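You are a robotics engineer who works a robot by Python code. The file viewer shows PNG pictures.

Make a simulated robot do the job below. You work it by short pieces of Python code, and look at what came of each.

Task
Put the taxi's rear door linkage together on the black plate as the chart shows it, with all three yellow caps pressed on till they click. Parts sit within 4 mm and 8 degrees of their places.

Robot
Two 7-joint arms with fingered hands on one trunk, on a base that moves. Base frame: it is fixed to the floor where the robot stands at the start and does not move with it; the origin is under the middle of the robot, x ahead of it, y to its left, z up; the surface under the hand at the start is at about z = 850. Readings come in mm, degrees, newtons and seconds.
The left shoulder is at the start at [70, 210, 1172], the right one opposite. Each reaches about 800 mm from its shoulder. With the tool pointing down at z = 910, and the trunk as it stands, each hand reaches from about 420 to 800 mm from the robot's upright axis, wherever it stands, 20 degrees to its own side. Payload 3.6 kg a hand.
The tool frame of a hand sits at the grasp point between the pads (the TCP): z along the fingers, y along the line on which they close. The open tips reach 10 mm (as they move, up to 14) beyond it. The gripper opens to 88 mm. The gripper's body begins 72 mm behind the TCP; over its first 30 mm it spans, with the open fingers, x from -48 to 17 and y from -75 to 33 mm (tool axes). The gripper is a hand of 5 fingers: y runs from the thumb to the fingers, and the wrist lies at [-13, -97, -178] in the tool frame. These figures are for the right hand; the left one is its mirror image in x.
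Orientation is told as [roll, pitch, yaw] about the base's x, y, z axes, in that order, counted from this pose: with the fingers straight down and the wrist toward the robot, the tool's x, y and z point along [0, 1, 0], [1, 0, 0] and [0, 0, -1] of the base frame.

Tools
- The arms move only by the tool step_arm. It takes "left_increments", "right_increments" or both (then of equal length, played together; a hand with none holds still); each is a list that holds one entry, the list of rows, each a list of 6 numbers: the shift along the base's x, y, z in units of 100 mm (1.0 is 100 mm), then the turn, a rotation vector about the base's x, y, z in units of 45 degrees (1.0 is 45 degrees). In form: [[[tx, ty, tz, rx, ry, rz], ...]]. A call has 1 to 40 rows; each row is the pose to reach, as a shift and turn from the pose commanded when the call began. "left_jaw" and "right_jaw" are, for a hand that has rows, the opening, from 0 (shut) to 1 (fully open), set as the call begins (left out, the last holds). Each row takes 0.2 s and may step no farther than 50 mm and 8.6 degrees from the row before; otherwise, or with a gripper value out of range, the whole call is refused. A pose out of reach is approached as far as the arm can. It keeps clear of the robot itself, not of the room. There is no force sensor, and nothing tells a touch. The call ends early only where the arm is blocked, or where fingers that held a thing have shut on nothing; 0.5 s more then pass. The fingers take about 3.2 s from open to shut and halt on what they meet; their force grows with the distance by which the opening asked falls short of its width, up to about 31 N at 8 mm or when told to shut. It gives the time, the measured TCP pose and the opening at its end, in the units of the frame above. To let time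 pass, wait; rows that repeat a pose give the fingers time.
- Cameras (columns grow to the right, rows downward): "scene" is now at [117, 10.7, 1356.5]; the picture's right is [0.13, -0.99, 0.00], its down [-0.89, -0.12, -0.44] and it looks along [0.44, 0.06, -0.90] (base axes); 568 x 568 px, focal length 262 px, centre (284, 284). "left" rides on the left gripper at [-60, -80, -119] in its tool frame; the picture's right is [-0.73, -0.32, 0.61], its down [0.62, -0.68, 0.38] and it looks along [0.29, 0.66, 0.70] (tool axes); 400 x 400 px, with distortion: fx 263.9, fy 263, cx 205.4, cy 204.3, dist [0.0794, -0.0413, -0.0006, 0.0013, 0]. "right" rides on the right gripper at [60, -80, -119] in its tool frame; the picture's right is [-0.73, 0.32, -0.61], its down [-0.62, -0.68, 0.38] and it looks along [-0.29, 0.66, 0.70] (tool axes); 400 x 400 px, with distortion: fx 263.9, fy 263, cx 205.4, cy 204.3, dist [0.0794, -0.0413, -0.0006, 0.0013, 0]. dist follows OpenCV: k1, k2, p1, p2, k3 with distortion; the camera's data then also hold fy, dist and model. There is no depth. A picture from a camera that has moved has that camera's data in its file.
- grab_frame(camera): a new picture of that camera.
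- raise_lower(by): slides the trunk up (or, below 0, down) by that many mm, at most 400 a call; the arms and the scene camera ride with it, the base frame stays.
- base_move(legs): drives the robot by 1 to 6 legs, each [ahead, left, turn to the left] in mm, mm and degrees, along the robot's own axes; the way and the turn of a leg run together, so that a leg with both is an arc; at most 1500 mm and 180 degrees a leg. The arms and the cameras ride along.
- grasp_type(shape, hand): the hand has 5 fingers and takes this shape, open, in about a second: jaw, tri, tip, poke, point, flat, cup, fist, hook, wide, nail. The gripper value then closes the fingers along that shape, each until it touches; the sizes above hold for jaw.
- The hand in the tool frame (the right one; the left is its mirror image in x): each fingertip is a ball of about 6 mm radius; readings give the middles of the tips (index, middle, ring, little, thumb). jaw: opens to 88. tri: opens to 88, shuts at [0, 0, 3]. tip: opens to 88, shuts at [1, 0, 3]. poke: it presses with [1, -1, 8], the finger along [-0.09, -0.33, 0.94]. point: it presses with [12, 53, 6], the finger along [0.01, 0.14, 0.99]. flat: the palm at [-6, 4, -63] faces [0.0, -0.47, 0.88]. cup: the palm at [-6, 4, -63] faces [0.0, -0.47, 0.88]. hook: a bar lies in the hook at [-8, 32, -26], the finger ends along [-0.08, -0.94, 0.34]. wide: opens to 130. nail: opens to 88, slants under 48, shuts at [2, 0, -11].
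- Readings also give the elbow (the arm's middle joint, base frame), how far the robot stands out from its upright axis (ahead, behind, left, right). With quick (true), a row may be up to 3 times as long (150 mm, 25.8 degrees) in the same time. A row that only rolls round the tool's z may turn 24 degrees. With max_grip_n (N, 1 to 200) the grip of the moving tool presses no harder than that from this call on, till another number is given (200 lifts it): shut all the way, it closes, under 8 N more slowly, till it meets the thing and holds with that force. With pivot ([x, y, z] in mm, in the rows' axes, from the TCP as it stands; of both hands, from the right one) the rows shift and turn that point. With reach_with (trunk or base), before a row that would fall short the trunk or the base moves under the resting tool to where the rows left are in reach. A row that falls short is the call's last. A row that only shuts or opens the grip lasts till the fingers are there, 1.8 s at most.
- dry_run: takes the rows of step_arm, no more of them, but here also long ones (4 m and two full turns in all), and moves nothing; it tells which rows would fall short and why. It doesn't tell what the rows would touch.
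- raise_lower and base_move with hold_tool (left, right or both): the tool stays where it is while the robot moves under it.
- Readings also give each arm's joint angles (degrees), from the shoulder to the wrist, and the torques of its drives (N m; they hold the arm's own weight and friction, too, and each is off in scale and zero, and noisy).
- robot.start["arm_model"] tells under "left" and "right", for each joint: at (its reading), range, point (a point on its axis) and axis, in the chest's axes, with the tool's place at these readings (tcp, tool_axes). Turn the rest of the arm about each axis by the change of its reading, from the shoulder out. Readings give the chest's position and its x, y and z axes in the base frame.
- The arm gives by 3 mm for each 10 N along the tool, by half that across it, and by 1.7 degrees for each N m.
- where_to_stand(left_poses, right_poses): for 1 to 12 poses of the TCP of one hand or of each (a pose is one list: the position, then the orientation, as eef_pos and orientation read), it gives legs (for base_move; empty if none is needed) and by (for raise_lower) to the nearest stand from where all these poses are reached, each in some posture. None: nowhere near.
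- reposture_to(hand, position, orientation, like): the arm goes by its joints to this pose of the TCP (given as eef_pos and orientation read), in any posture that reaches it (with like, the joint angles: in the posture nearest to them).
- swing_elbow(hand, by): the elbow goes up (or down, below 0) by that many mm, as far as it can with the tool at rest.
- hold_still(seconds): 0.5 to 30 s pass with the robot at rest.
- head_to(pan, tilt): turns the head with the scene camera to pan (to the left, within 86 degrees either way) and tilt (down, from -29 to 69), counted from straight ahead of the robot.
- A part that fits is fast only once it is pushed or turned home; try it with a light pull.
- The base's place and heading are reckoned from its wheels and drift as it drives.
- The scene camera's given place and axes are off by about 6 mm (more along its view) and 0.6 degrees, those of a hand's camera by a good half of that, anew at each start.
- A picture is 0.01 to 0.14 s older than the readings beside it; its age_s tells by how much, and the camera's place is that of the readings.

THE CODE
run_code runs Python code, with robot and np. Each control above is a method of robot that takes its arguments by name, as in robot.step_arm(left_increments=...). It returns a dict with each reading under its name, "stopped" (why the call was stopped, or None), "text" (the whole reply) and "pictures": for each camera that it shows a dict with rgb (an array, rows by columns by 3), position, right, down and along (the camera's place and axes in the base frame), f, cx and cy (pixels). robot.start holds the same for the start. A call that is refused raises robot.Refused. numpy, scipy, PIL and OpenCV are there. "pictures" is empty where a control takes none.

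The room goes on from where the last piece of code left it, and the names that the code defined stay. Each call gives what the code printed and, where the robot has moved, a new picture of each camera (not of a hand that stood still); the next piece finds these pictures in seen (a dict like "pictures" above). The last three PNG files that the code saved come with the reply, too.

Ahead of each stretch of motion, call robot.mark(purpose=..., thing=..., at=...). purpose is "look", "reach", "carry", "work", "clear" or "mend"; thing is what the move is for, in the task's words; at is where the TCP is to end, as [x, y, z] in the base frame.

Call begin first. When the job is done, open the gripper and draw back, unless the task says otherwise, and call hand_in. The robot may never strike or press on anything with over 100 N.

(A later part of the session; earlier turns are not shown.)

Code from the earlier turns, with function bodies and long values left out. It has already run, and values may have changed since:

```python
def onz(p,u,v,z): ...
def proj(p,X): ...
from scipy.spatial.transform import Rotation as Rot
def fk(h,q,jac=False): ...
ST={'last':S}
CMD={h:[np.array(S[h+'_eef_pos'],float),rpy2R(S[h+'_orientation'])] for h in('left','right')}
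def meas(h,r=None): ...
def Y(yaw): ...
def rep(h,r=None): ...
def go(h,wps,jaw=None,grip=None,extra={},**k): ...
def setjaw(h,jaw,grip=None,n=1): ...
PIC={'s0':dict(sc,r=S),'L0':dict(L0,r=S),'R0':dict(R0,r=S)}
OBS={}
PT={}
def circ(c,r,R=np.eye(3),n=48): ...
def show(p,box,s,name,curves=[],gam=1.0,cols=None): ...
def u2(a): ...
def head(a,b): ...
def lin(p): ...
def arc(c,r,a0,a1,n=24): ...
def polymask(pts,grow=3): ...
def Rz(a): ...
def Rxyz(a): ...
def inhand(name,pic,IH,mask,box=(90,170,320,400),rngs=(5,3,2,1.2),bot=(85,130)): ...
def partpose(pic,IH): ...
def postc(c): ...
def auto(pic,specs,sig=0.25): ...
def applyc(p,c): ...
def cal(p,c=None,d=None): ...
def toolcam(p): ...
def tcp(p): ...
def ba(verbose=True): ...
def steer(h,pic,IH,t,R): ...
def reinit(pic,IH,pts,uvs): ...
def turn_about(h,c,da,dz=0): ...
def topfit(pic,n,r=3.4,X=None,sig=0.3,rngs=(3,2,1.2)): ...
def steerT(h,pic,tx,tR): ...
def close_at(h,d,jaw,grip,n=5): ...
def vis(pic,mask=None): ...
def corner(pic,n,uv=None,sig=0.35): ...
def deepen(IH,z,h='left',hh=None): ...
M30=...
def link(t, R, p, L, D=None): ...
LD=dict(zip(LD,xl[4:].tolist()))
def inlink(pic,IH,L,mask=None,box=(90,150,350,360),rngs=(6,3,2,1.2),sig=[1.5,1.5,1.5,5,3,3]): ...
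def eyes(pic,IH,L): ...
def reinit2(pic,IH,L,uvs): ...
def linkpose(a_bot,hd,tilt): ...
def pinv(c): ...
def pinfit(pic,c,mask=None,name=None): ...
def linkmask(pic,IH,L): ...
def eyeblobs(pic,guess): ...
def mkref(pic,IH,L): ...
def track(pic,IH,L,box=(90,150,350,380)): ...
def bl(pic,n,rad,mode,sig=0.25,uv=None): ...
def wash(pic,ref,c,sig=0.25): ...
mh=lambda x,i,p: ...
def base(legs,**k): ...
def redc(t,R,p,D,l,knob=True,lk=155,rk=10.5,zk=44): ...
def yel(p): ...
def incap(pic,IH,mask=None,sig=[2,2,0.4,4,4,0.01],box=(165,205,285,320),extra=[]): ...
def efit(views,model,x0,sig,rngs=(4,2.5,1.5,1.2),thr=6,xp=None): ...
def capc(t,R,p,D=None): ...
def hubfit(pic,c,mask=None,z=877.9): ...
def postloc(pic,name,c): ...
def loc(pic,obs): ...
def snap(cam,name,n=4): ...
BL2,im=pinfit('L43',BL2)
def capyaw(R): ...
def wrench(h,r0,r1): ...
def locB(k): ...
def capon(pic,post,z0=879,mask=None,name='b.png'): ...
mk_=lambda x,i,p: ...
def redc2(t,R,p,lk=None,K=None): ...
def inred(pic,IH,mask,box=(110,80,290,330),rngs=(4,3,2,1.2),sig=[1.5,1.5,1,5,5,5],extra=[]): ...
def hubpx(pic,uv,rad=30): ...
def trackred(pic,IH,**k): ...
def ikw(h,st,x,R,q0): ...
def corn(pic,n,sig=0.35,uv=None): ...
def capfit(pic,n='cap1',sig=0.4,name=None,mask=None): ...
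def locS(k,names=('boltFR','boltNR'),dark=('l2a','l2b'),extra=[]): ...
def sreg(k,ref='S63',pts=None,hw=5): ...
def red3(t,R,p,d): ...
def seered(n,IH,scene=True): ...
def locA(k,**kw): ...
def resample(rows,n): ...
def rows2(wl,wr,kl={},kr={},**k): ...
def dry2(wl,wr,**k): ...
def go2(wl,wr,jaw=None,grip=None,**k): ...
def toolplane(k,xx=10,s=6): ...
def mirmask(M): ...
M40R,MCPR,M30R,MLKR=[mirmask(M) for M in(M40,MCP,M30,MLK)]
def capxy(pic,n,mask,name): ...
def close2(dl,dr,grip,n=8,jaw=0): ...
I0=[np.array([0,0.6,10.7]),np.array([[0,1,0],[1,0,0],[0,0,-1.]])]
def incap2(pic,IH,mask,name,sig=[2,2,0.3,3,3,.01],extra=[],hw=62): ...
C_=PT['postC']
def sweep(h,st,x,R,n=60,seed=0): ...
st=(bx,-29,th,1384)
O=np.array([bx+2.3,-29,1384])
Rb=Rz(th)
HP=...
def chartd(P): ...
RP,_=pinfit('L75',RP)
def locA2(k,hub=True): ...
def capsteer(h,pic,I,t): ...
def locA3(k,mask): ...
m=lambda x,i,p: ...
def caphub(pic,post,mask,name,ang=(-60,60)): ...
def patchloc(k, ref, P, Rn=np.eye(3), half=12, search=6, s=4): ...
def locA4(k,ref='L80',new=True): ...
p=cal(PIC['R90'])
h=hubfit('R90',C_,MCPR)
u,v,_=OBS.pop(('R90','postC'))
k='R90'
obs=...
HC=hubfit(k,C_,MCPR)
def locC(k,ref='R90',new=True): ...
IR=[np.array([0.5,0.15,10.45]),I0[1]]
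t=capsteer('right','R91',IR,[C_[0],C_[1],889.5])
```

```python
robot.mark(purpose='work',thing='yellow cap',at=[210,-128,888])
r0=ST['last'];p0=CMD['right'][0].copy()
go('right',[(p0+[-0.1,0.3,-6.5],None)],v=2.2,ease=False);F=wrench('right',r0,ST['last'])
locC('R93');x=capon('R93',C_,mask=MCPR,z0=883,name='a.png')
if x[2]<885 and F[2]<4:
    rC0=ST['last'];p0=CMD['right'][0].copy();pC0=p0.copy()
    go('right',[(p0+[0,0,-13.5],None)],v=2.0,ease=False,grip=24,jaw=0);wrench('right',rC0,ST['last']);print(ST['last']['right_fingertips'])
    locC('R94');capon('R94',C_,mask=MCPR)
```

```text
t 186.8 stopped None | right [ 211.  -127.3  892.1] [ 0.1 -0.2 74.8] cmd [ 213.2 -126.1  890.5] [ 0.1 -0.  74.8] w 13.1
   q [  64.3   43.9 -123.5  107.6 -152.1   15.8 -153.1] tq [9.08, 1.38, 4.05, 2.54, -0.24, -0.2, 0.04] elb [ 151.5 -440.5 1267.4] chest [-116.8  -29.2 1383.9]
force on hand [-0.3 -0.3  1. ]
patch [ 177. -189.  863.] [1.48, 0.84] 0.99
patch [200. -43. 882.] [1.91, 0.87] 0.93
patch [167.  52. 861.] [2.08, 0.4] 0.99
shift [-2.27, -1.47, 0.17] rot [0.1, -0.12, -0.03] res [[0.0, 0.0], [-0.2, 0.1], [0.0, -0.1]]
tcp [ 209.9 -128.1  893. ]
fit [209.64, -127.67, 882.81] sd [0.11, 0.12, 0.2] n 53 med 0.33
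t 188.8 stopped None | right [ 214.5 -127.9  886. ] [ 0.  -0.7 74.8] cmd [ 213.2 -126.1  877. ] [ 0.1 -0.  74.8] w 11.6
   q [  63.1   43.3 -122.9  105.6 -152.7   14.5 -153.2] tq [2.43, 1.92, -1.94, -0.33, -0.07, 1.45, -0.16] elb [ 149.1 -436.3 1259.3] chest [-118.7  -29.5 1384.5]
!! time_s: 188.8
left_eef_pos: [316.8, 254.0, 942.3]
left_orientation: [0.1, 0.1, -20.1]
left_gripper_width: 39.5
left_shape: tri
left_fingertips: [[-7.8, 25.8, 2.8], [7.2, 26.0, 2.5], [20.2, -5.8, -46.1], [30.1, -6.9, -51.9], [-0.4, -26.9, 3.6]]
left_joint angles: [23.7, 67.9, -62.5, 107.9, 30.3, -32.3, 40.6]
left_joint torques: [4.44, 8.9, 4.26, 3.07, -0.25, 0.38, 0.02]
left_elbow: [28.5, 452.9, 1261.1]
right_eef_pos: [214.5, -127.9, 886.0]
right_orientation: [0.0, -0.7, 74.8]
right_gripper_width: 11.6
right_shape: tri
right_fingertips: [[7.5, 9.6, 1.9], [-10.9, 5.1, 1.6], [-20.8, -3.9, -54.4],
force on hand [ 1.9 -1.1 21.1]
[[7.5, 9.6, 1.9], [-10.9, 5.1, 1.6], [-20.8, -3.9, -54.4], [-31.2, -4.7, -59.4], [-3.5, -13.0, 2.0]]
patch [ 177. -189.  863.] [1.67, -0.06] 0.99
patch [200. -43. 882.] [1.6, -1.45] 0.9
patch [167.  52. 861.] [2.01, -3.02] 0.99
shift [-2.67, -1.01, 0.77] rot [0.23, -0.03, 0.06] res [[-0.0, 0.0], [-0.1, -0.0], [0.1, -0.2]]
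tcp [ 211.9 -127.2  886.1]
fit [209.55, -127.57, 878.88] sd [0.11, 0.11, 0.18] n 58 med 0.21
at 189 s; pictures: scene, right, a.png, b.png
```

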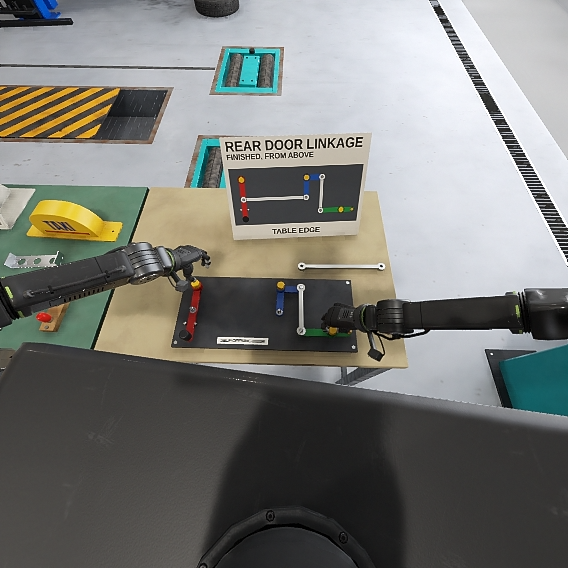

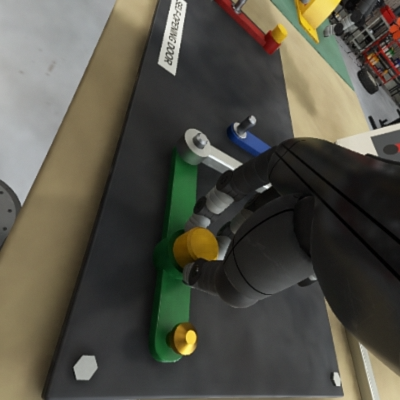

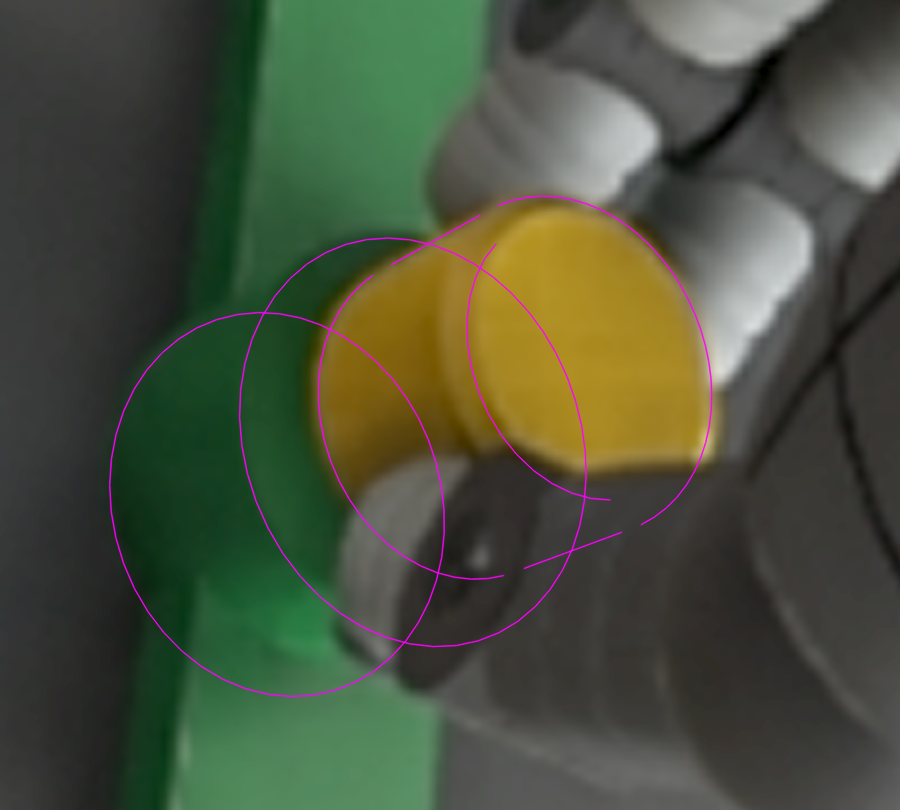

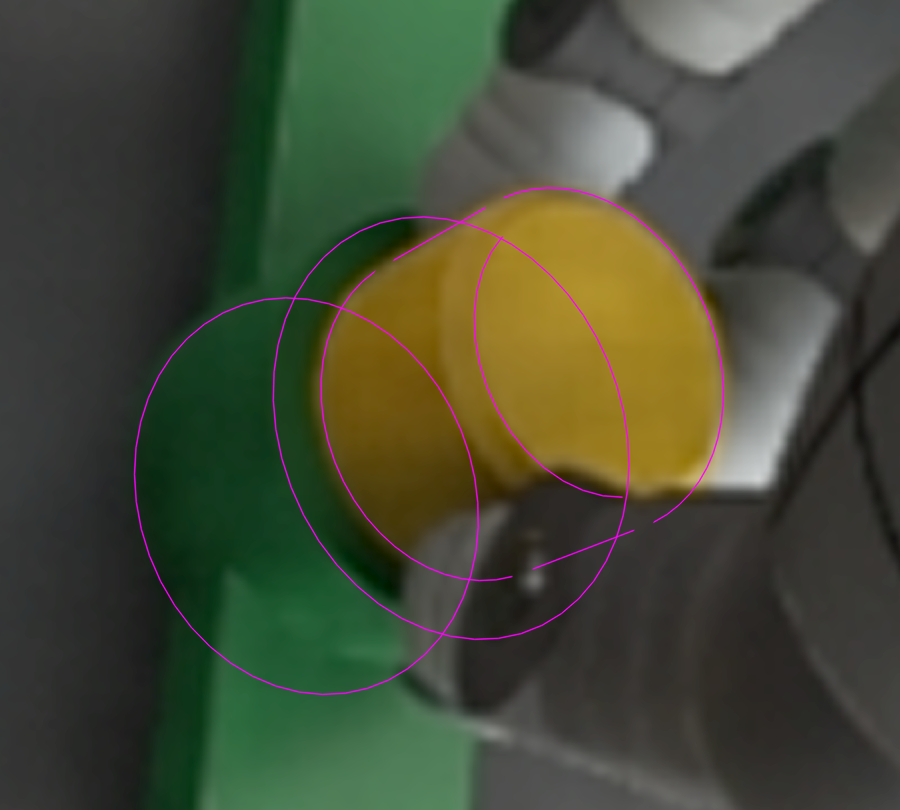

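```python
p0=CMD['right'][0].copy()
go('right',[(p0+[0,0,13],None)],v=3.3,ease=False);wrench('right',rC0,ST['last']);print(ST['last']['right_fingertips'])
locC('R95');capon('R95',C_,mask=MCPR)
```

```text
t 189.8 stopped None | right [ 212.7 -129.2  888.5] [ 0.1 -0.2 74.8] cmd [ 213.2 -126.1  890. ] [ 0.1 -0.  74.8] w 10.1
   q [  63.7   43.7 -123.3  106.7 -152.3   15.4 -153.2] tq [10.31, 0.7, 5.71, 5.76, -0.11, -1.19, 0.08] elb [ 151.2 -438.8 1264. ] chest [-114.7  -29.5 1383.7]
force on hand [  2.3   0.1 -10. ]
[[8.8, 12.8, 2.8], [-10.3, 5.8, 1.5], [-20.8, -3.9, -54.4], [-31.2, -4.7, -59.4], [-2.4, -10.9, 1.9]]
patch [ 177. -189.  863.] [1.53, 0.16] 0.99
patch [200. -43. 882.] [1.84, -0.1] 0.9
patch [167.  52. 861.] [2.05, -0.8] 0.99
shift [-2.34, -0.93, 0.23] rot [0.14, -0.1, -0.01] res [[0.0, 0.0], [-0.2, 0.1], [0.0, -0.1]]
tcp [ 211.6 -129.5  888.1]
fit [209.57, -127.66, 879.03] sd [0.11, 0.12, 0.19] n 58 med 0.30
at 190 s; pictures: scene, b.png
```

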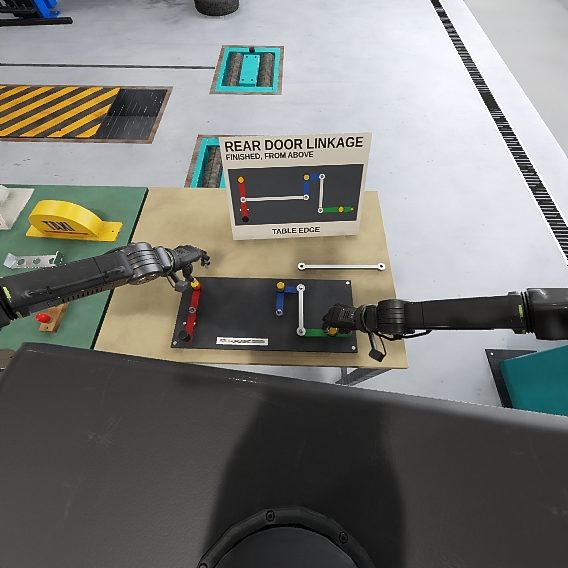

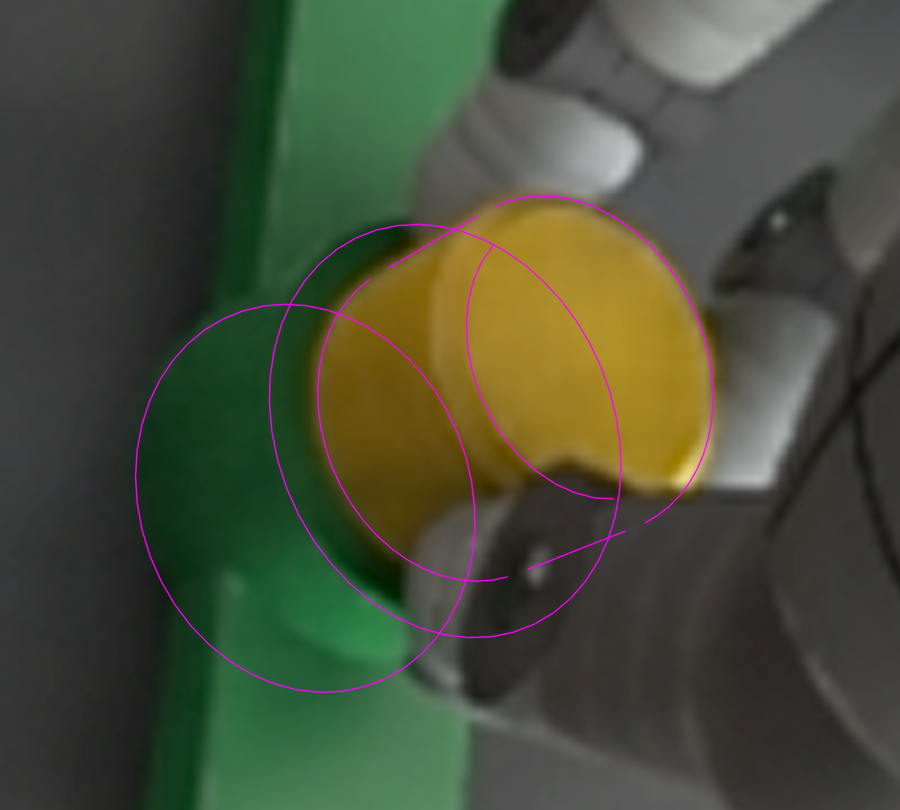

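```python
robot.mark(purpose='clear',thing='yellow cap',at=[250,-155,965])
setjaw('right',38)
p0=CMD['right'][0].copy()
go('right',[(p0+[0,0,32],None),(p0+[40,-28,76],None)],v=22,blend=0.6)
snap('right','R96')
q=np.array(ST['last']['right_joint angles']);s0=meas('right')[0]
for x1,yw,like in [((432,-270,960),20,[60,45,-95,90,40,-40,35])]:
    q1,e,mg_,P=ikw('right',st,x1,Y(yw),like);print(q,'->',q1,round(e,1),round(mg_))
    for s in np.linspace(0,1,11):
        x,R,P=fk('right',q*(1-s)+q1*s);W=(x+HP@R.T)@Rb.T+O;print('     ',(Rb@x+O).round(),'zmin',W[:,2].min().round(),'chart',chartd(W).min().round(),'xmin',W[:,0].min().round(),'tilt',np.degrees(np.arccos(min(1,-R[2,2]))).round())
```

```text
t 191.6 stopped None | right [ 213.3 -128.6  891.2] [ 0.1 -0.2 74.9] cmd [ 213.2 -126.1  890. ] [ 0.1 -0.  74.8] w 38.5
   q [  64.3   43.8 -123.5  107.3 -152.    15.7 -153.2] tq [9.37, 1.8, 3.97, 2.75, -0.15, -0.25, 0.02] elb [ 152.5 -437.3 1263.7] chest [-117.6  -29.1 1383.4]
   tips [[7.4, 25.3, 2.7], [-8.3, 24.8, 3.2], [-20.7, -6.3, -46.7], [-29.6, -6.9, -53.6], [-0.4, -26.7, 2.8]]
t 193.6 stopped None | right [ 252.1 -155.   966.7] [ 0.1 -0.3 74.8] cmd [ 253.2 -154.1  966. ] [ 0.1 -0.  74.8] w 38.3
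   q [  88.8   44.6 -139.2  113.9 -135.8    9.4 -157.2] tq [11.26, -0.36, 4.02, 1.47, -0.08, -0.33, 0.0] elb [ 177.3 -444.  1357.6] chest [-117.3  -29.2 1383.4]
[  88.8   44.6 -139.2  113.9 -135.8    9.4 -157.2] -> [ 52.9  50.6 -82.5  88.1  45.8 -34.8  33. ] 0.0 46
      [ 254. -158.  968.] zmin 957.0 chart 293.0 xmin 152.0 tilt 0.0
      [ 257. -119.  990.] zmin 980.0 chart 273.0 xmin 172.0 tilt 26.0
      [ 283.  -86. 1021.] zmin 1015.0 chart 260.0 xmin 232.0 tilt 52.0
      [ 329.  -71. 1055.] zmin 1012.0 chart 236.0 xmin 262.0 tilt 76.0
      [ 386.  -82. 1078.] zmin 1020.0 chart 206.0 xmin 287.0 tilt 94.0
      [ 440. -116. 1085.] zmin 1035.0 chart 184.0 xmin 300.0 tilt 102.0
      [ 477. -165. 1071.] zmin 1020.0 chart 167.0 xmin 312.0 tilt 96.0
      [ 490. -214. 1043.] zmin 1008.0 chart 146.0 xmin 322.0 tilt 79.0
      [ 482. -251. 1008.] zmin 1001.0 chart 143.0 xmin 329.0 tilt 55.0
      [ 459. -270.  978.] zmin 968.0 chart 152.0 xmin 305.0 tilt 28.0
      [ 432. -270.  960.] zmin 949.0 chart 153.0 xmin 315.0 tilt 0.0
at 194 s; pictures: scene, right
```

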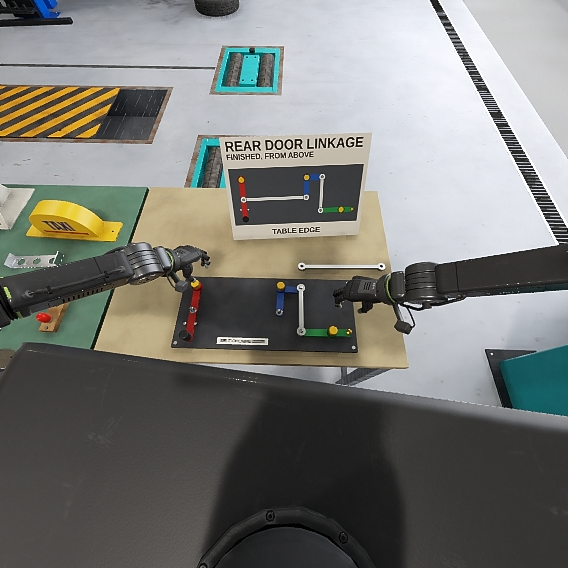

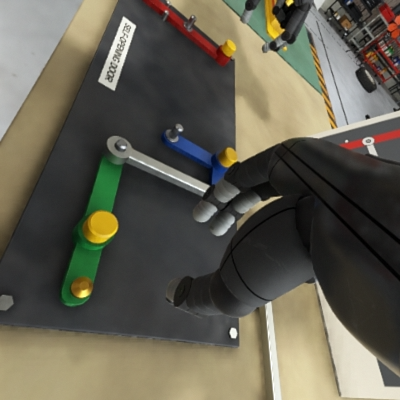

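```python
robot.mark(purpose='reach',thing='long link',at=[443,-275,861])
done=False
for x1,yw,like in [((420,-272,960),20,[62,50,-98,92,35,-33,48]),((400,-260,965),35,[68,50,-108,95,45,-26,38]),((360,-230,970),55,[72,50,-112,100,58,-22,15])]:
    try:
        r=robot.reposture_to(hand='right',position=[float(a) for a in x1],orientation=[0.,0.,float(yw)],like=[float(a) for a in like]);ST['last']=r
        CMD['right']=[np.array(x1,float),Y(yw)];rep('right');rep('left');done=True;break
    except robot.Refused as e: print(x1,yw,'refused',e)
```

```text
t 196.9 stopped None | right [ 419.  -272.1  959.5] [ 0.2  0.  19.9] cmd [ 420. -272.  960.] [ 0.  0. 20.] w 38.3
   q [ 60.6  52.8 -94.6  90.6  43.3 -30.8  42.1] tq [11.07, 3.87, 5.67, 1.37, -0.23, 0.57, 0.05] elb [ 124.6 -470.9 1282.1] chest [-117.2  -29.6 1383.6]
t 196.9 stopped None | left [317.7 253.4 943.9] [  0.1   0.1 -20.1] cmd [319.4 252.7 938.7] [  0.1   0.1 -20.1] w 39.5
   q [ 23.5  68.1 -62.4 108.2  30.1 -32.2  40.9] tq [4.92, 8.3, 4.01, 3.18, -0.2, 0.41, -0.01] elb [  23.1  455.8 1263. ] chest [-117.2  -29.6 1383.6]
at 197 s; pictures: scene, right
```

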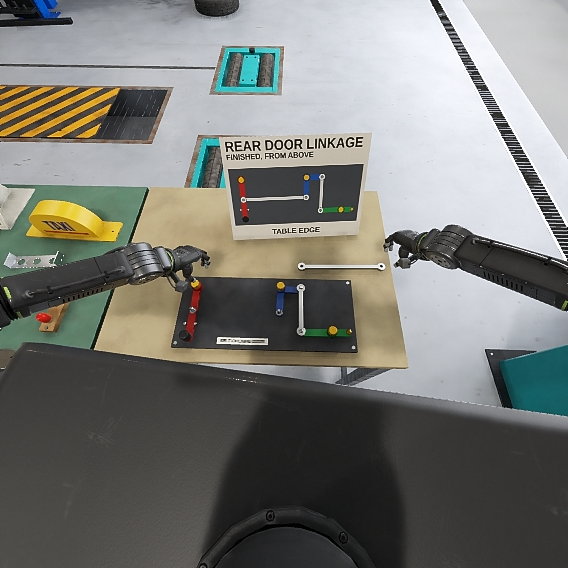

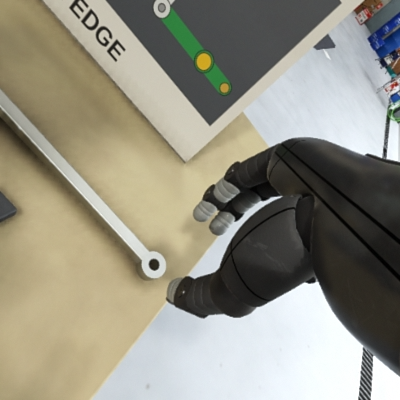

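```python
Ea,Eb=PT['l2a'],PT['l2b'];YL,YR=-10,22
wl=[(np.r_[Ea[:2],925],YL),(np.r_[Ea[:2],861],YL),(np.r_[Ea[:2],922],YL),(np.r_[RP[:2],918],YL),(np.r_[RP[:2],880],YL)]
wr=[(np.r_[Eb[:2],925],YR),(np.r_[Eb[:2],861],YR),(np.r_[Eb[:2],922],YR),(np.r_[BL2[:2],918],YR),(np.r_[BL2[:2],880],YR)]
def longrows(h,w):
    p0,R0_=CMD[h];return [[float(a) for a in np.r_[(np.array(p)-p0)/100,np.degrees(Rot.from_matrix((Y(R) if np.isscalar(R) else R)@R0_.T).as_rotvec())/45]] for p,R in w]
print(robot.dry_run(left_increments=[longrows('left',wl)],right_increments=[longrows('right',wr)])['text'])
def eyec(c,hd,p,D=None,R=None,bar=60):
    D=D or LD;R=Rz(hd) if R is None else R;cp=R.T@(p['position']-c);a=head([0,0],cp);k=np.sign(cp[1])
    C=[circ([0,0,0],D['rh'],n=32),arc([0,0,0],D['ro'],32,328,44)]+[np.linspace([15,s*D['w'],0],[bar,s*D['w'],0],16) for s in(1,-1)]
    return [q@R.T+c for q in C]
def eyefit(pic,c,hd,mask,name,zs=0.01,rngs=(5,3,2,1.2),extra=[],hw=60):
    p=cal(PIC[pic]);m=lambda x,i,p:eyec(x[:3],x[3],p)
    x=efit([(p,mask)],m,np.r_[c,hd],[4,4,zs,2],rngs=rngs,thr=5);u,v=proj(p,x[:3])[0]
    xs,Rs=tcp(PIC[pic]);print(pic,'tcp',xs,'eye top in tool',(Rs.T@(x[:3]-xs)).round(2).tolist())
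    if name: show(p,(int(u)-hw,int(v)-hw,int(u)+hw,int(v)+hw),7,name,m(x,0,p)+extra,0.7)
    return x
snap('right','R97');eyefit('R97',np.r_[Eb[:2],862.5],96.5,M40R,'a.png')
```

```text
every row is in reach
left fingertips at the last pose, as now bent (base frame): [[251.0, 258.0, 881.0], [253.0, 273.0, 881.0], [224.0, 292.0, 930.0], [225.0, 301.0, 936.0], [200.0, 275.0, 881.0]]
right fingertips at the last pose, as now bent (base frame): [[272.0, 39.0, 877.0], [278.0, 25.0, 877.0], [254.0, 2.0, 927.0], [257.0, -8.0, 932.0], [227.0, 14.0, 877.0]]
fit [443.39, -274.61, 862.5, 97.31] sd [0.07, 0.08, 0.01, 0.16] n 109 med 0.07
R97 tcp [ 418.3 -272.   958.5] eye top in tool [-11.3, 23.02, 95.94]
at 197 s; pictures: scene, a.png
```

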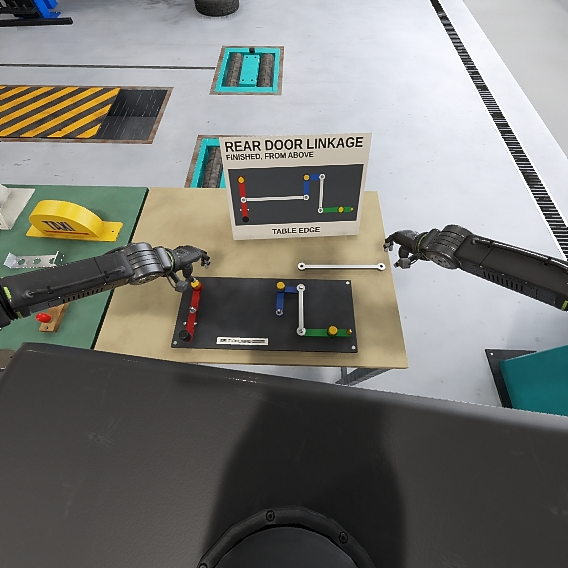

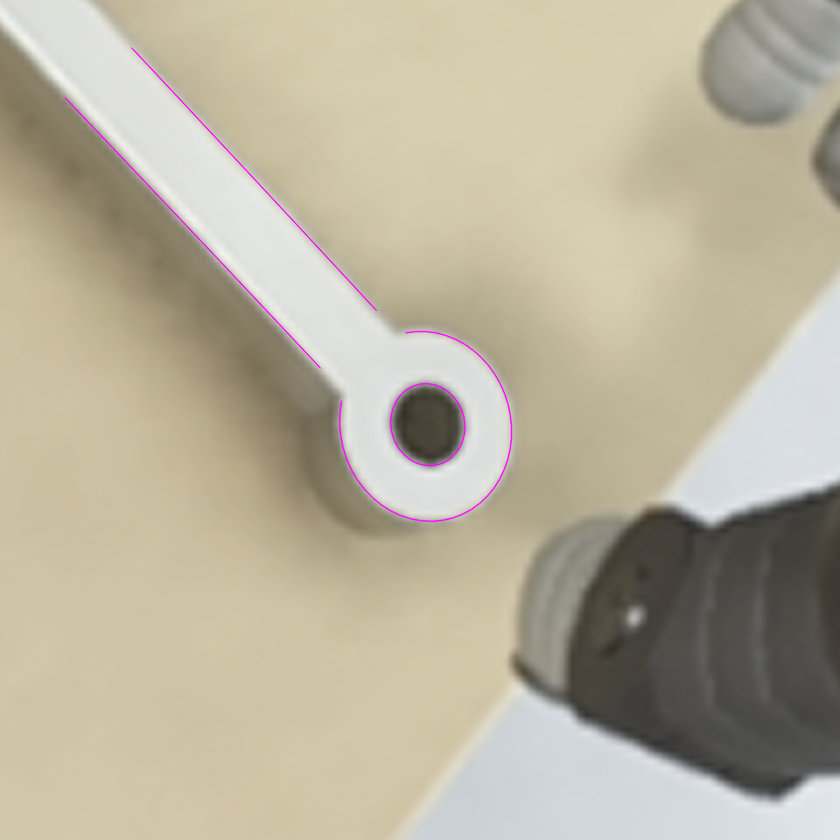

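```python
snap('left','L97')
tl=steerT('left','L97',np.r_[Ea[:2],878]-0.5*u2(YL),YL);tr=steerT('right','R97',np.r_[443.4,-274.6,878]-0.5*u2(YR),YR)
go2([(tl[0]+[0,4,52],tl[1]),tl],[(tr[0]+[0,0,30],tr[1]),tr],jaw=(35,35),v=32,blend=0.7)
snap('left','L98');snap('right','R98')
xa=eyefit('L98',np.r_[Ea[:2],862.5],-83.5,M30,'a.png');xb=eyefit('R98',np.r_[Eb[:2],862.5],96.5,M30R,'b.png')
```

```text
t 200.8 stopped None | left [415.5 -28.  878.3] [  0.3  -0.1 -10. ] cmd [418.4 -27.5 874.8] [ 0.  -0.  -9.9] w 34.7
   q [ 34.3  12.  -66.1  70.4   5.6 -53.5  56.2] tq [8.12, 0.03, 2.85, 5.22, -0.33, 0.33, 0.01] elb [ 137.1  216.3 1138.8] chest [-115.2  -31.3 1384. ]
t 200.8 stopped None | right [ 443.2 -273.   881.5] [-0.1 -0.1 22. ] cmd [ 444.6 -274.7  879.5] [-0.2 -0.2 22.1] w 34.8
   q [  57.2   41.1 -100.2   68.5   49.9  -17.1   34.1] tq [11.95, 2.47, 4.7, 0.85, -0.18, 0.51, 0.03] elb [ 151.  -422.6 1245.7] chest [-115.2  -31.3 1384. ]
fit [416.58, -27.51, 862.5, -84.39] sd [0.06, 0.06, 0.01, 0.13] n 95 med 0.15
L98 tcp [415.3 -28.5 876.7] eye top in tool [1.19, 1.0, 14.19]
fit [444.36, -274.73, 862.5, 97.46] sd [0.06, 0.07, 0.01, 0.14] n 94 med 0.09
R98 tcp [ 442.3 -274.5  880.3] eye top in tool [-0.98, 1.78, 17.81]
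at 201 s; pictures: scene, right, left, a.png, b.png
```

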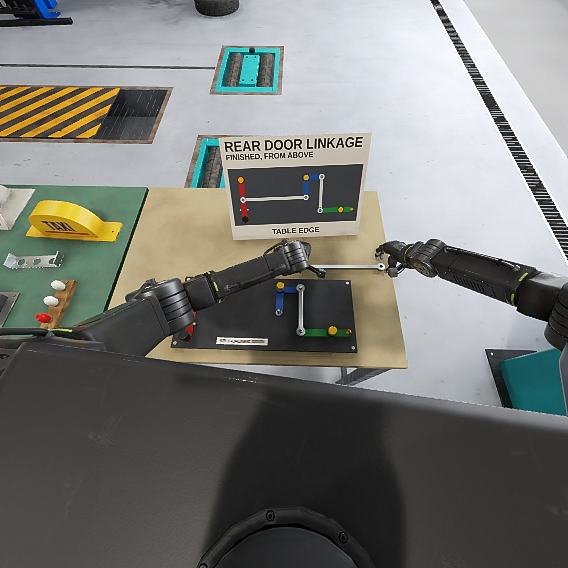

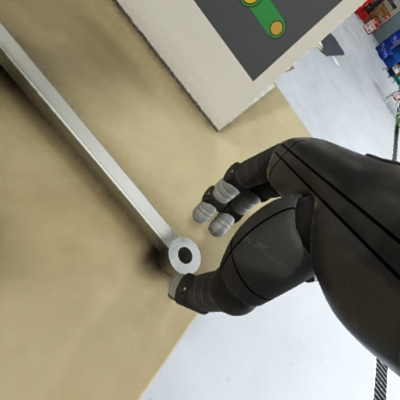

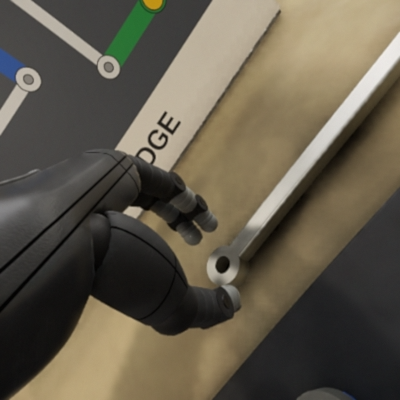

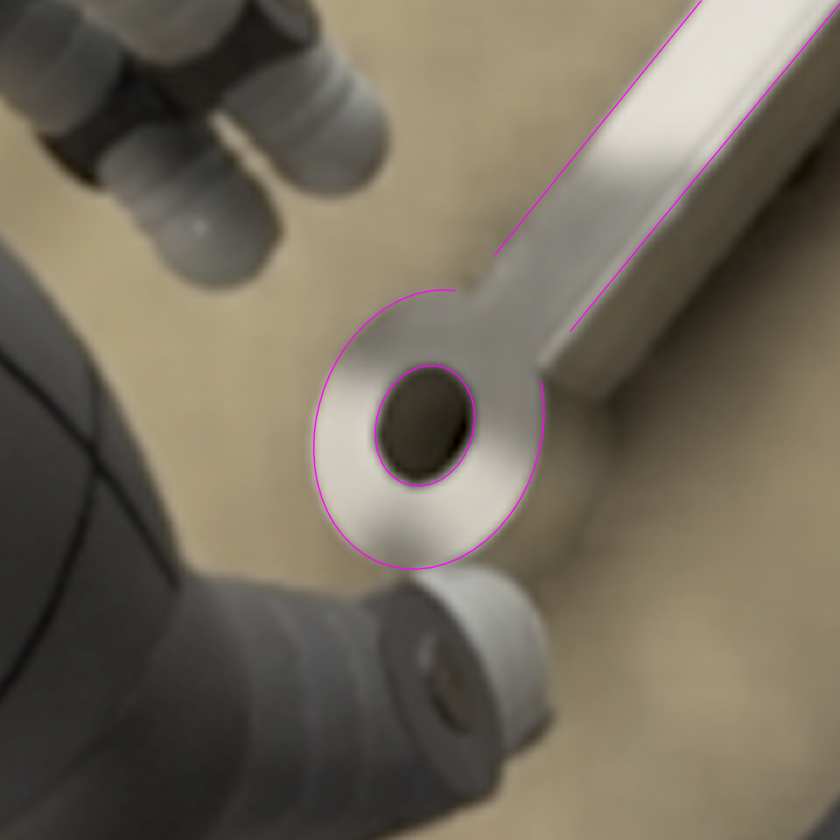

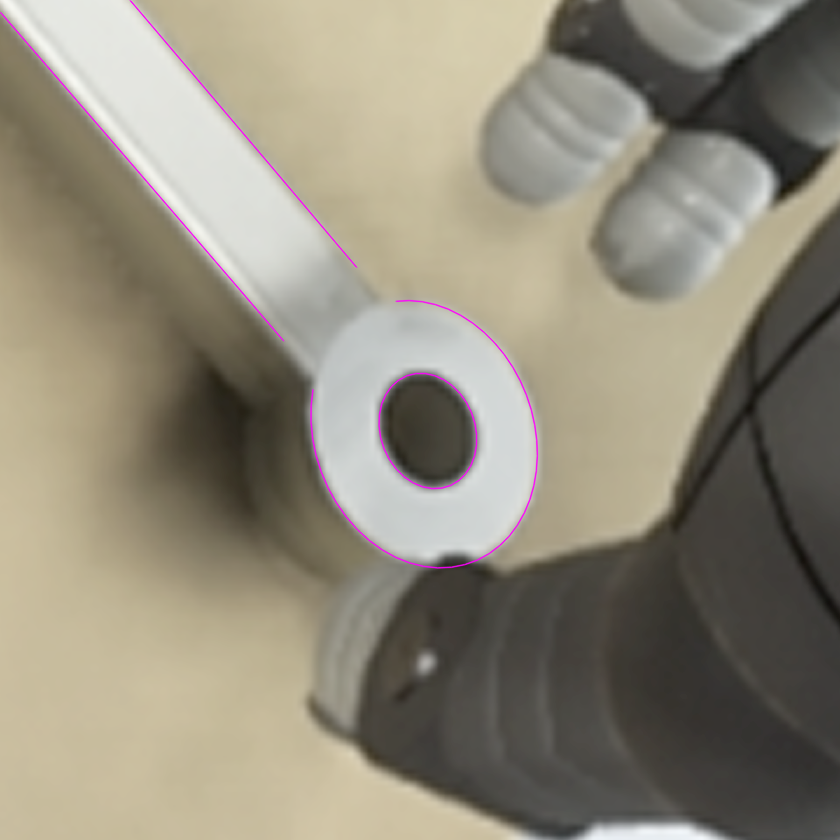

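```python
tl=steerT('left','L98',np.r_[xa[:2],863.5]-0.5*u2(YL),YL);tr=steerT('right','R98',np.r_[xb[:2],863.5]-0.5*u2(YR),YR)
go2([(tl[0],None)],[(tr[0],None)],v=6,ease=False)
snap('left','L99');snap('right','R99')
xa=eyefit('L99',xa[:3],-83.5,M30,'a.png');xb=eyefit('R99',xb[:3],96.5,M30R,'b.png')
eyefit('L99',xa[:3],-83.5,M30,None,zs=3);eyefit('R99',xb[:3],96.5,M30R,None,zs=3)
```

```text
t 201.8 stopped None | left [417.5 -26.  864.5] [  0.3  -0.1 -10. ] cmd [419.1 -26.4 861.6] [ 0.  -0.  -9.9] w 34.7
   q [ 34.1  11.  -66.1  67.    5.  -50.9  56.2] tq [7.39, -0.97, 2.79, 4.81, -0.38, 0.39, 0.03] elb [ 133.2  208.5 1137.6] chest [-115.1  -31.3 1384. ]
t 201.8 stopped None | right [ 446.5 -273.5  862.6] [-0.1 -0.1 22. ] cmd [ 446.2 -275.1  862.6] [-0.2 -0.2 22.1] w 34.8
   q [  56.5   38.3 -102.    63.2   53.1  -14.    31.7] tq [12.96, 2.54, 4.1, 0.6, -0.11, 0.6, -0.01] elb [ 157.  -409.5 1237.1] chest [-115.1  -31.3 1384. ]
fit [415.85, -27.36, 862.5, -84.43] sd [0.06, 0.06, 0.01, 0.13] n 90 med 0.10
L99 tcp [416.3 -26.3 864.6] eye top in tool [-1.14, -0.25, 2.06]
fit [445.67, -273.91, 862.5, 97.66] sd [0.06, 0.06, 0.01, 0.14] n 93 med 0.14
R99 tcp [ 446.3 -273.9  863.6] eye top in tool [0.24, -0.61, 1.06]
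fit [415.93, -27.32, 862.39, -84.43] sd [0.4, 0.23, 0.56, 0.13] n 90 med 0.10
L99 tcp [416.3 -26.3 864.6] eye top in tool [-1.08, -0.19, 2.16]
fit [445.83, -273.95, 862.29, 97.66] sd [0.44, 0.13, 0.55, 0.14] n 93 med 0.10
R99 tcp [ 446.3 -273.9  863.6] eye top in tool [0.14, -0.48, 1.27]
at 202 s; pictures: scene, right, left, a.png, b.png
```

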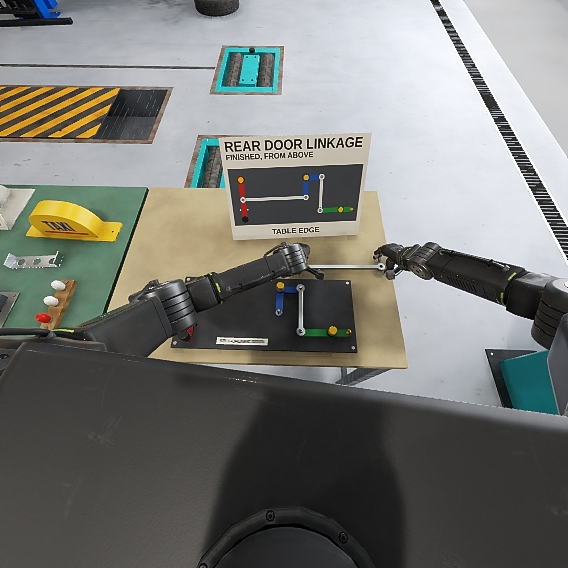

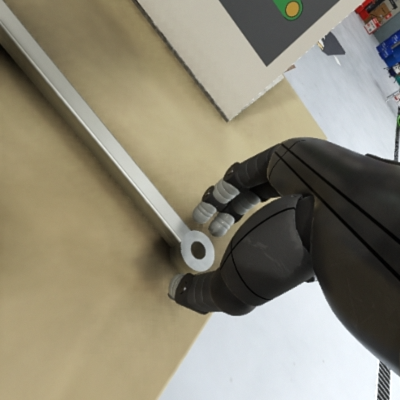

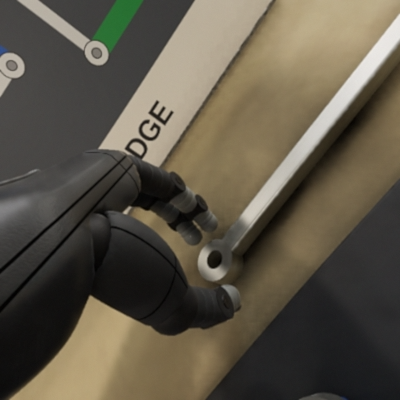

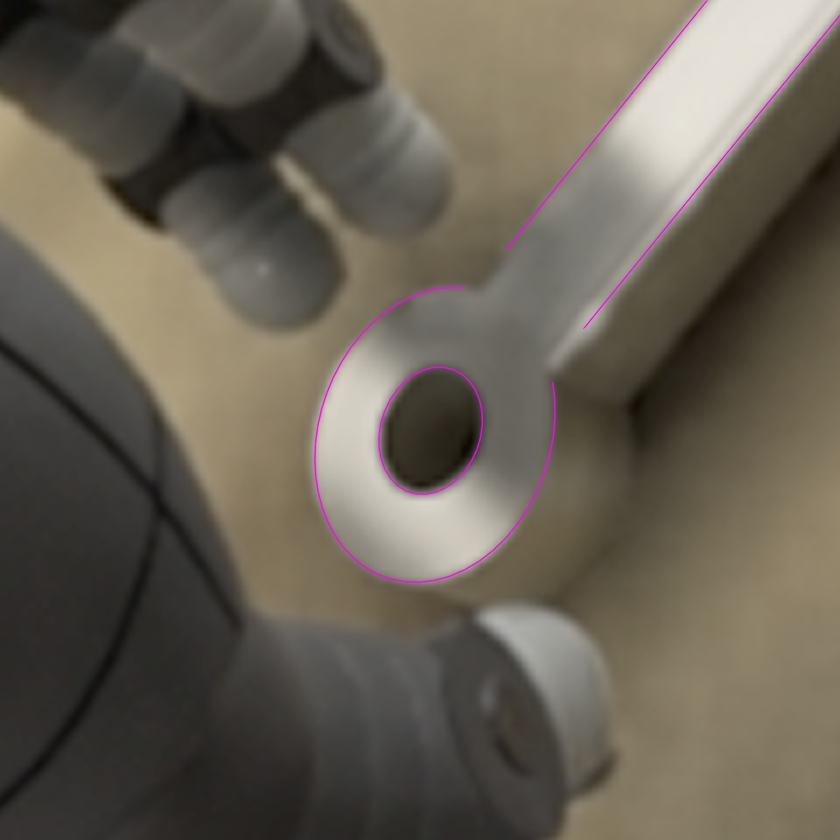

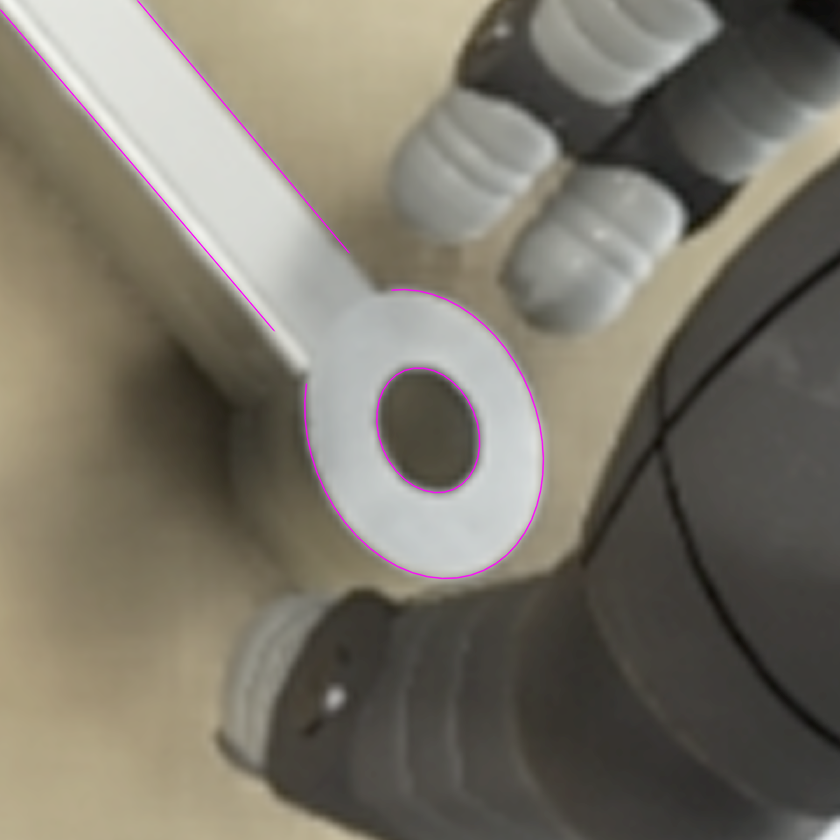

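```python
close2([-0.8,-0.9,-4.0],[-0.9,-0.2,-3.0],13)
ML2=polymask([(0,180),(90,148),(135,155),(182,180),(196,200),(214,212),(226,232),(224,240),(205,240),(192,252),(190,272),(222,266),(234,272),(234,292),(190,320),(0,400)],1);ML2R=mirmask(ML2)
def ineye(pic,e,name,extra=[],hw=62,zs=0.4):
    # e: eye top centre in tool, heading of the bar in the level frame I0, tilt
    q=toolcam(PIC[pic]);mk=ML2 if q['cam']=='left' else ML2R
    m=lambda x,i,p:eyec(x[:3],0,p,R=I0[1]@Rz(x[3])@Rxyz([x[5],x[4],0]),bar=80)
    x=efit([(q,mk)],m,e,[2,2,zs,2,.5,2],rngs=(4,2.5,1.5,1.2),thr=5);xs,Rs=tcp(PIC[pic]);u,v=proj(q,[0,0,8])[0].astype(int)
    show(q,(u-hw,v-hw,u+hw,v+hw),7,name,m(x,0,q)+[(c-xs)@Rs for c in extra],0.7)
    b=xs+Rs@(x[:3]+I0[1]@Rz(x[3])@Rxyz([x[5],x[4],0])@[0,0,-12]);print(pic,'tcp',xs,'eye bottom',b);return x,b
snap('left','L100');snap('right','R100')
eL,_=ineye('L100',[0,0.5,-2,-73.5,0,0],'a.png');eR,_=ineye('R100',[0,0.5,-2,74.5,0,0],'b.png')
```

```text
t 204.0 stopped None | left [416.4 -26.5 861.1] [  0.3  -0.1 -10. ] cmd [418.3 -27.3 857.6] [ 0.  -0.  -9.9] w 16.4
   q [ 33.9  10.6 -66.2  66.1   4.5 -50.2  56.5] tq [8.03, -1.49, 3.0, 5.33, -0.27, 0.39, 0.03] elb [ 133.7  208.1 1137.4] chest [-115.2  -31.4 1384. ]
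[[-6.7, 13.1, 3.2], [7.6, 12.5, 2.5], [19.8, -6.3, -53.3], [30.0, -7.3, -57.8], [1.5, -16.9, 2.4]]
t 204.0 stopped None | right [ 446.  -275.8  860.7] [-0.2 -0.1 22. ] cmd [ 445.3 -275.3  859.6] [-0.2 -0.2 22.1] w 15.5
   q [  56.2   37.9 -102.1   62.4   53.4  -13.5   31.5] tq [12.79, 2.45, 4.36, 1.14, -0.1, 0.7, 0.04] elb [ 156.1 -410.2 1237.7] chest [-115.2  -31.4 1384. ]
[[7.0, 14.7, 3.1], [-6.4, 12.9, 2.1], [-20.6, -5.8, -51.6], [-29.6, -7.6, -56.8], [-1.1, -15.1, 3.1]]
fit [0.17, -0.86, -1.97, -73.89, -0.13, -0.22] sd [0.21, 0.28, 0.39, 0.36, 0.44, 0.77] n 63 med 0.30
L100 tcp [415.4 -25.9 859.3] eye bottom [414.5 -25.5 849.3]
fit [1.19, 0.17, -2.03, 75.52, 0.26, 0.55] sd [0.2, 0.28, 0.38, 0.36, 0.43, 0.69] n 74 med 0.18
R100 tcp [ 445.4 -275.8  859.1] eye bottom [ 445.  -274.6  849.1]
at 204 s; pictures: scene, right, left, a.png, b.png
```

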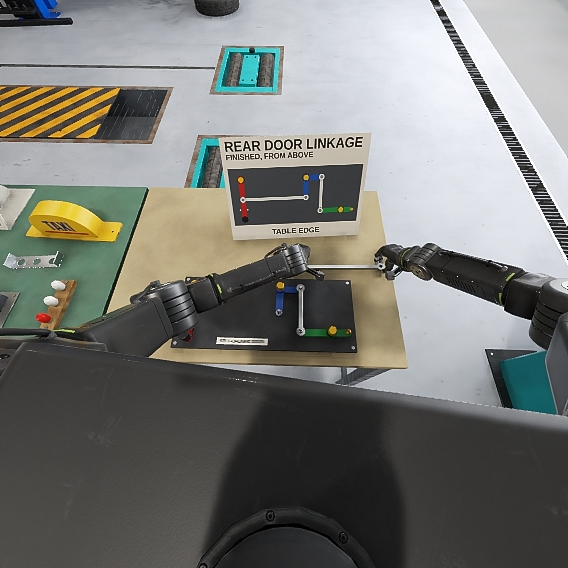

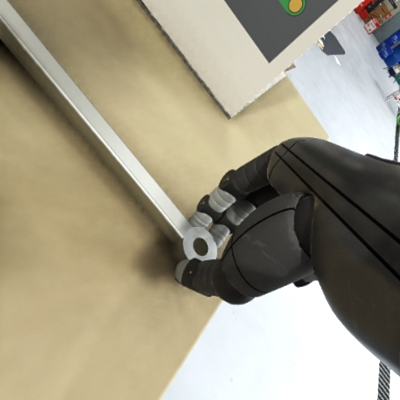

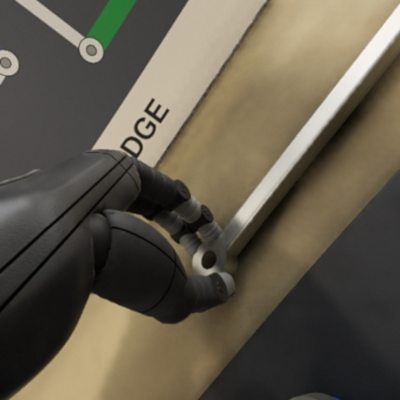

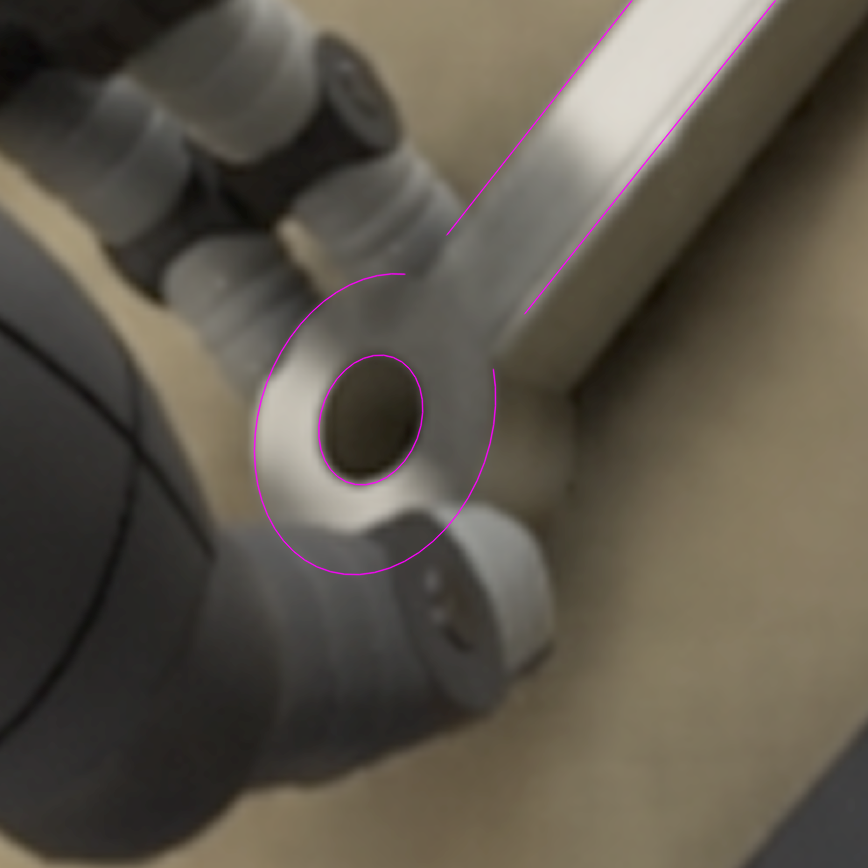

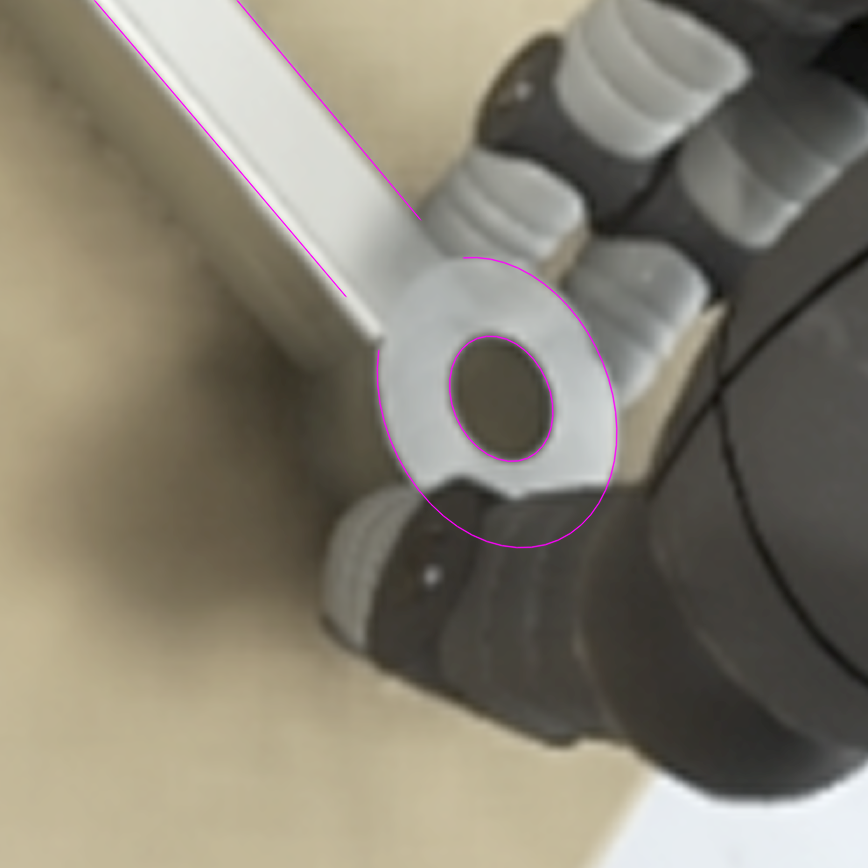

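```python
robot.mark(purpose='carry',thing='long link',at=[228,270,880])
pL0,pR0=CMD['left'][0].copy(),CMD['right'][0].copy();rK0=ST['last']
def both(ds_l,ds_r=None,**k):
    ds_r=ds_l if ds_r is None else ds_r
    return go2([(CMD['left'][0]+np.array(d,float),None) for d in ds_l],[(CMD['right'][0]+np.array(d,float),None) for d in ds_r],**k)
both([[0,0,25],[-8,13,52]],v=10,blend=0.8)
print(ST['last']['left_fingertips'],ST['last']['right_fingertips'])
snap('left','L101');snap('right','R101')
eL,_=ineye('L101',eL,'a.png');eR,_=ineye('R101',eR,'b.png')
```

```text
t 206.1 stopped None | left [408.1 -13.8 913.1] [  0.3  -0.1 -10. ] cmd [410.3 -14.3 909.6] [ 0.  -0.  -9.9] w 16.2
   q [ 34.9  17.4 -65.7  81.6   8.4 -60.1  55.7] tq [8.4, -0.11, 3.27, 5.88, -0.31, 0.5, 0.02] elb [ 134.5  242.7 1142.2] chest [-115.1  -31.3 1383.8]
t 206.1 stopped None | right [ 438.4 -262.8  910.7] [-0.1 -0.1 21.9] cmd [ 437.3 -262.3  911.6] [-0.2 -0.2 22.1] w 15.7
   q [ 57.9  44.7 -96.4  77.5  45.3 -23.8  37.6] tq [12.8, 2.86, 5.06, 2.01, -0.08, 0.74, 0.02] elb [ 146.5 -441.4 1254.8] chest [-115.1  -31.3 1383.8]
[[-6.7, 13.1, 3.2], [7.6, 12.5, 2.5], [21.2, -4.0, -55.0], [31.3, -5.2, -60.2], [1.6, -15.1, 1.4]] [[7.0, 14.7, 3.1], [-8.5, 12.6, 2.5], [-20.7, -3.0, -55.2], [-31.3, -4.9, -59.3], [0.3, -14.6, 2.4]]
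fit [0.18, -0.39, -2.0, -74.09, -0.16, -1.03] sd [0.22, 0.28, 0.39, 0.37, 0.45, 0.81] n 58 med 0.27
L101 tcp [407.6 -12.7 912.7] eye bottom [407.  -12.5 902.7]
fit [1.36, 1.06, -2.11, 75.42, 0.27, 1.68] sd [0.2, 0.28, 0.38, 0.36, 0.43, 0.73] n 73 med 0.24
R101 tcp [ 437.6 -262.4  910.4] eye bottom [ 437.7 -260.9  900.6]
at 206 s; pictures: scene, right, left, a.png, b.png
```

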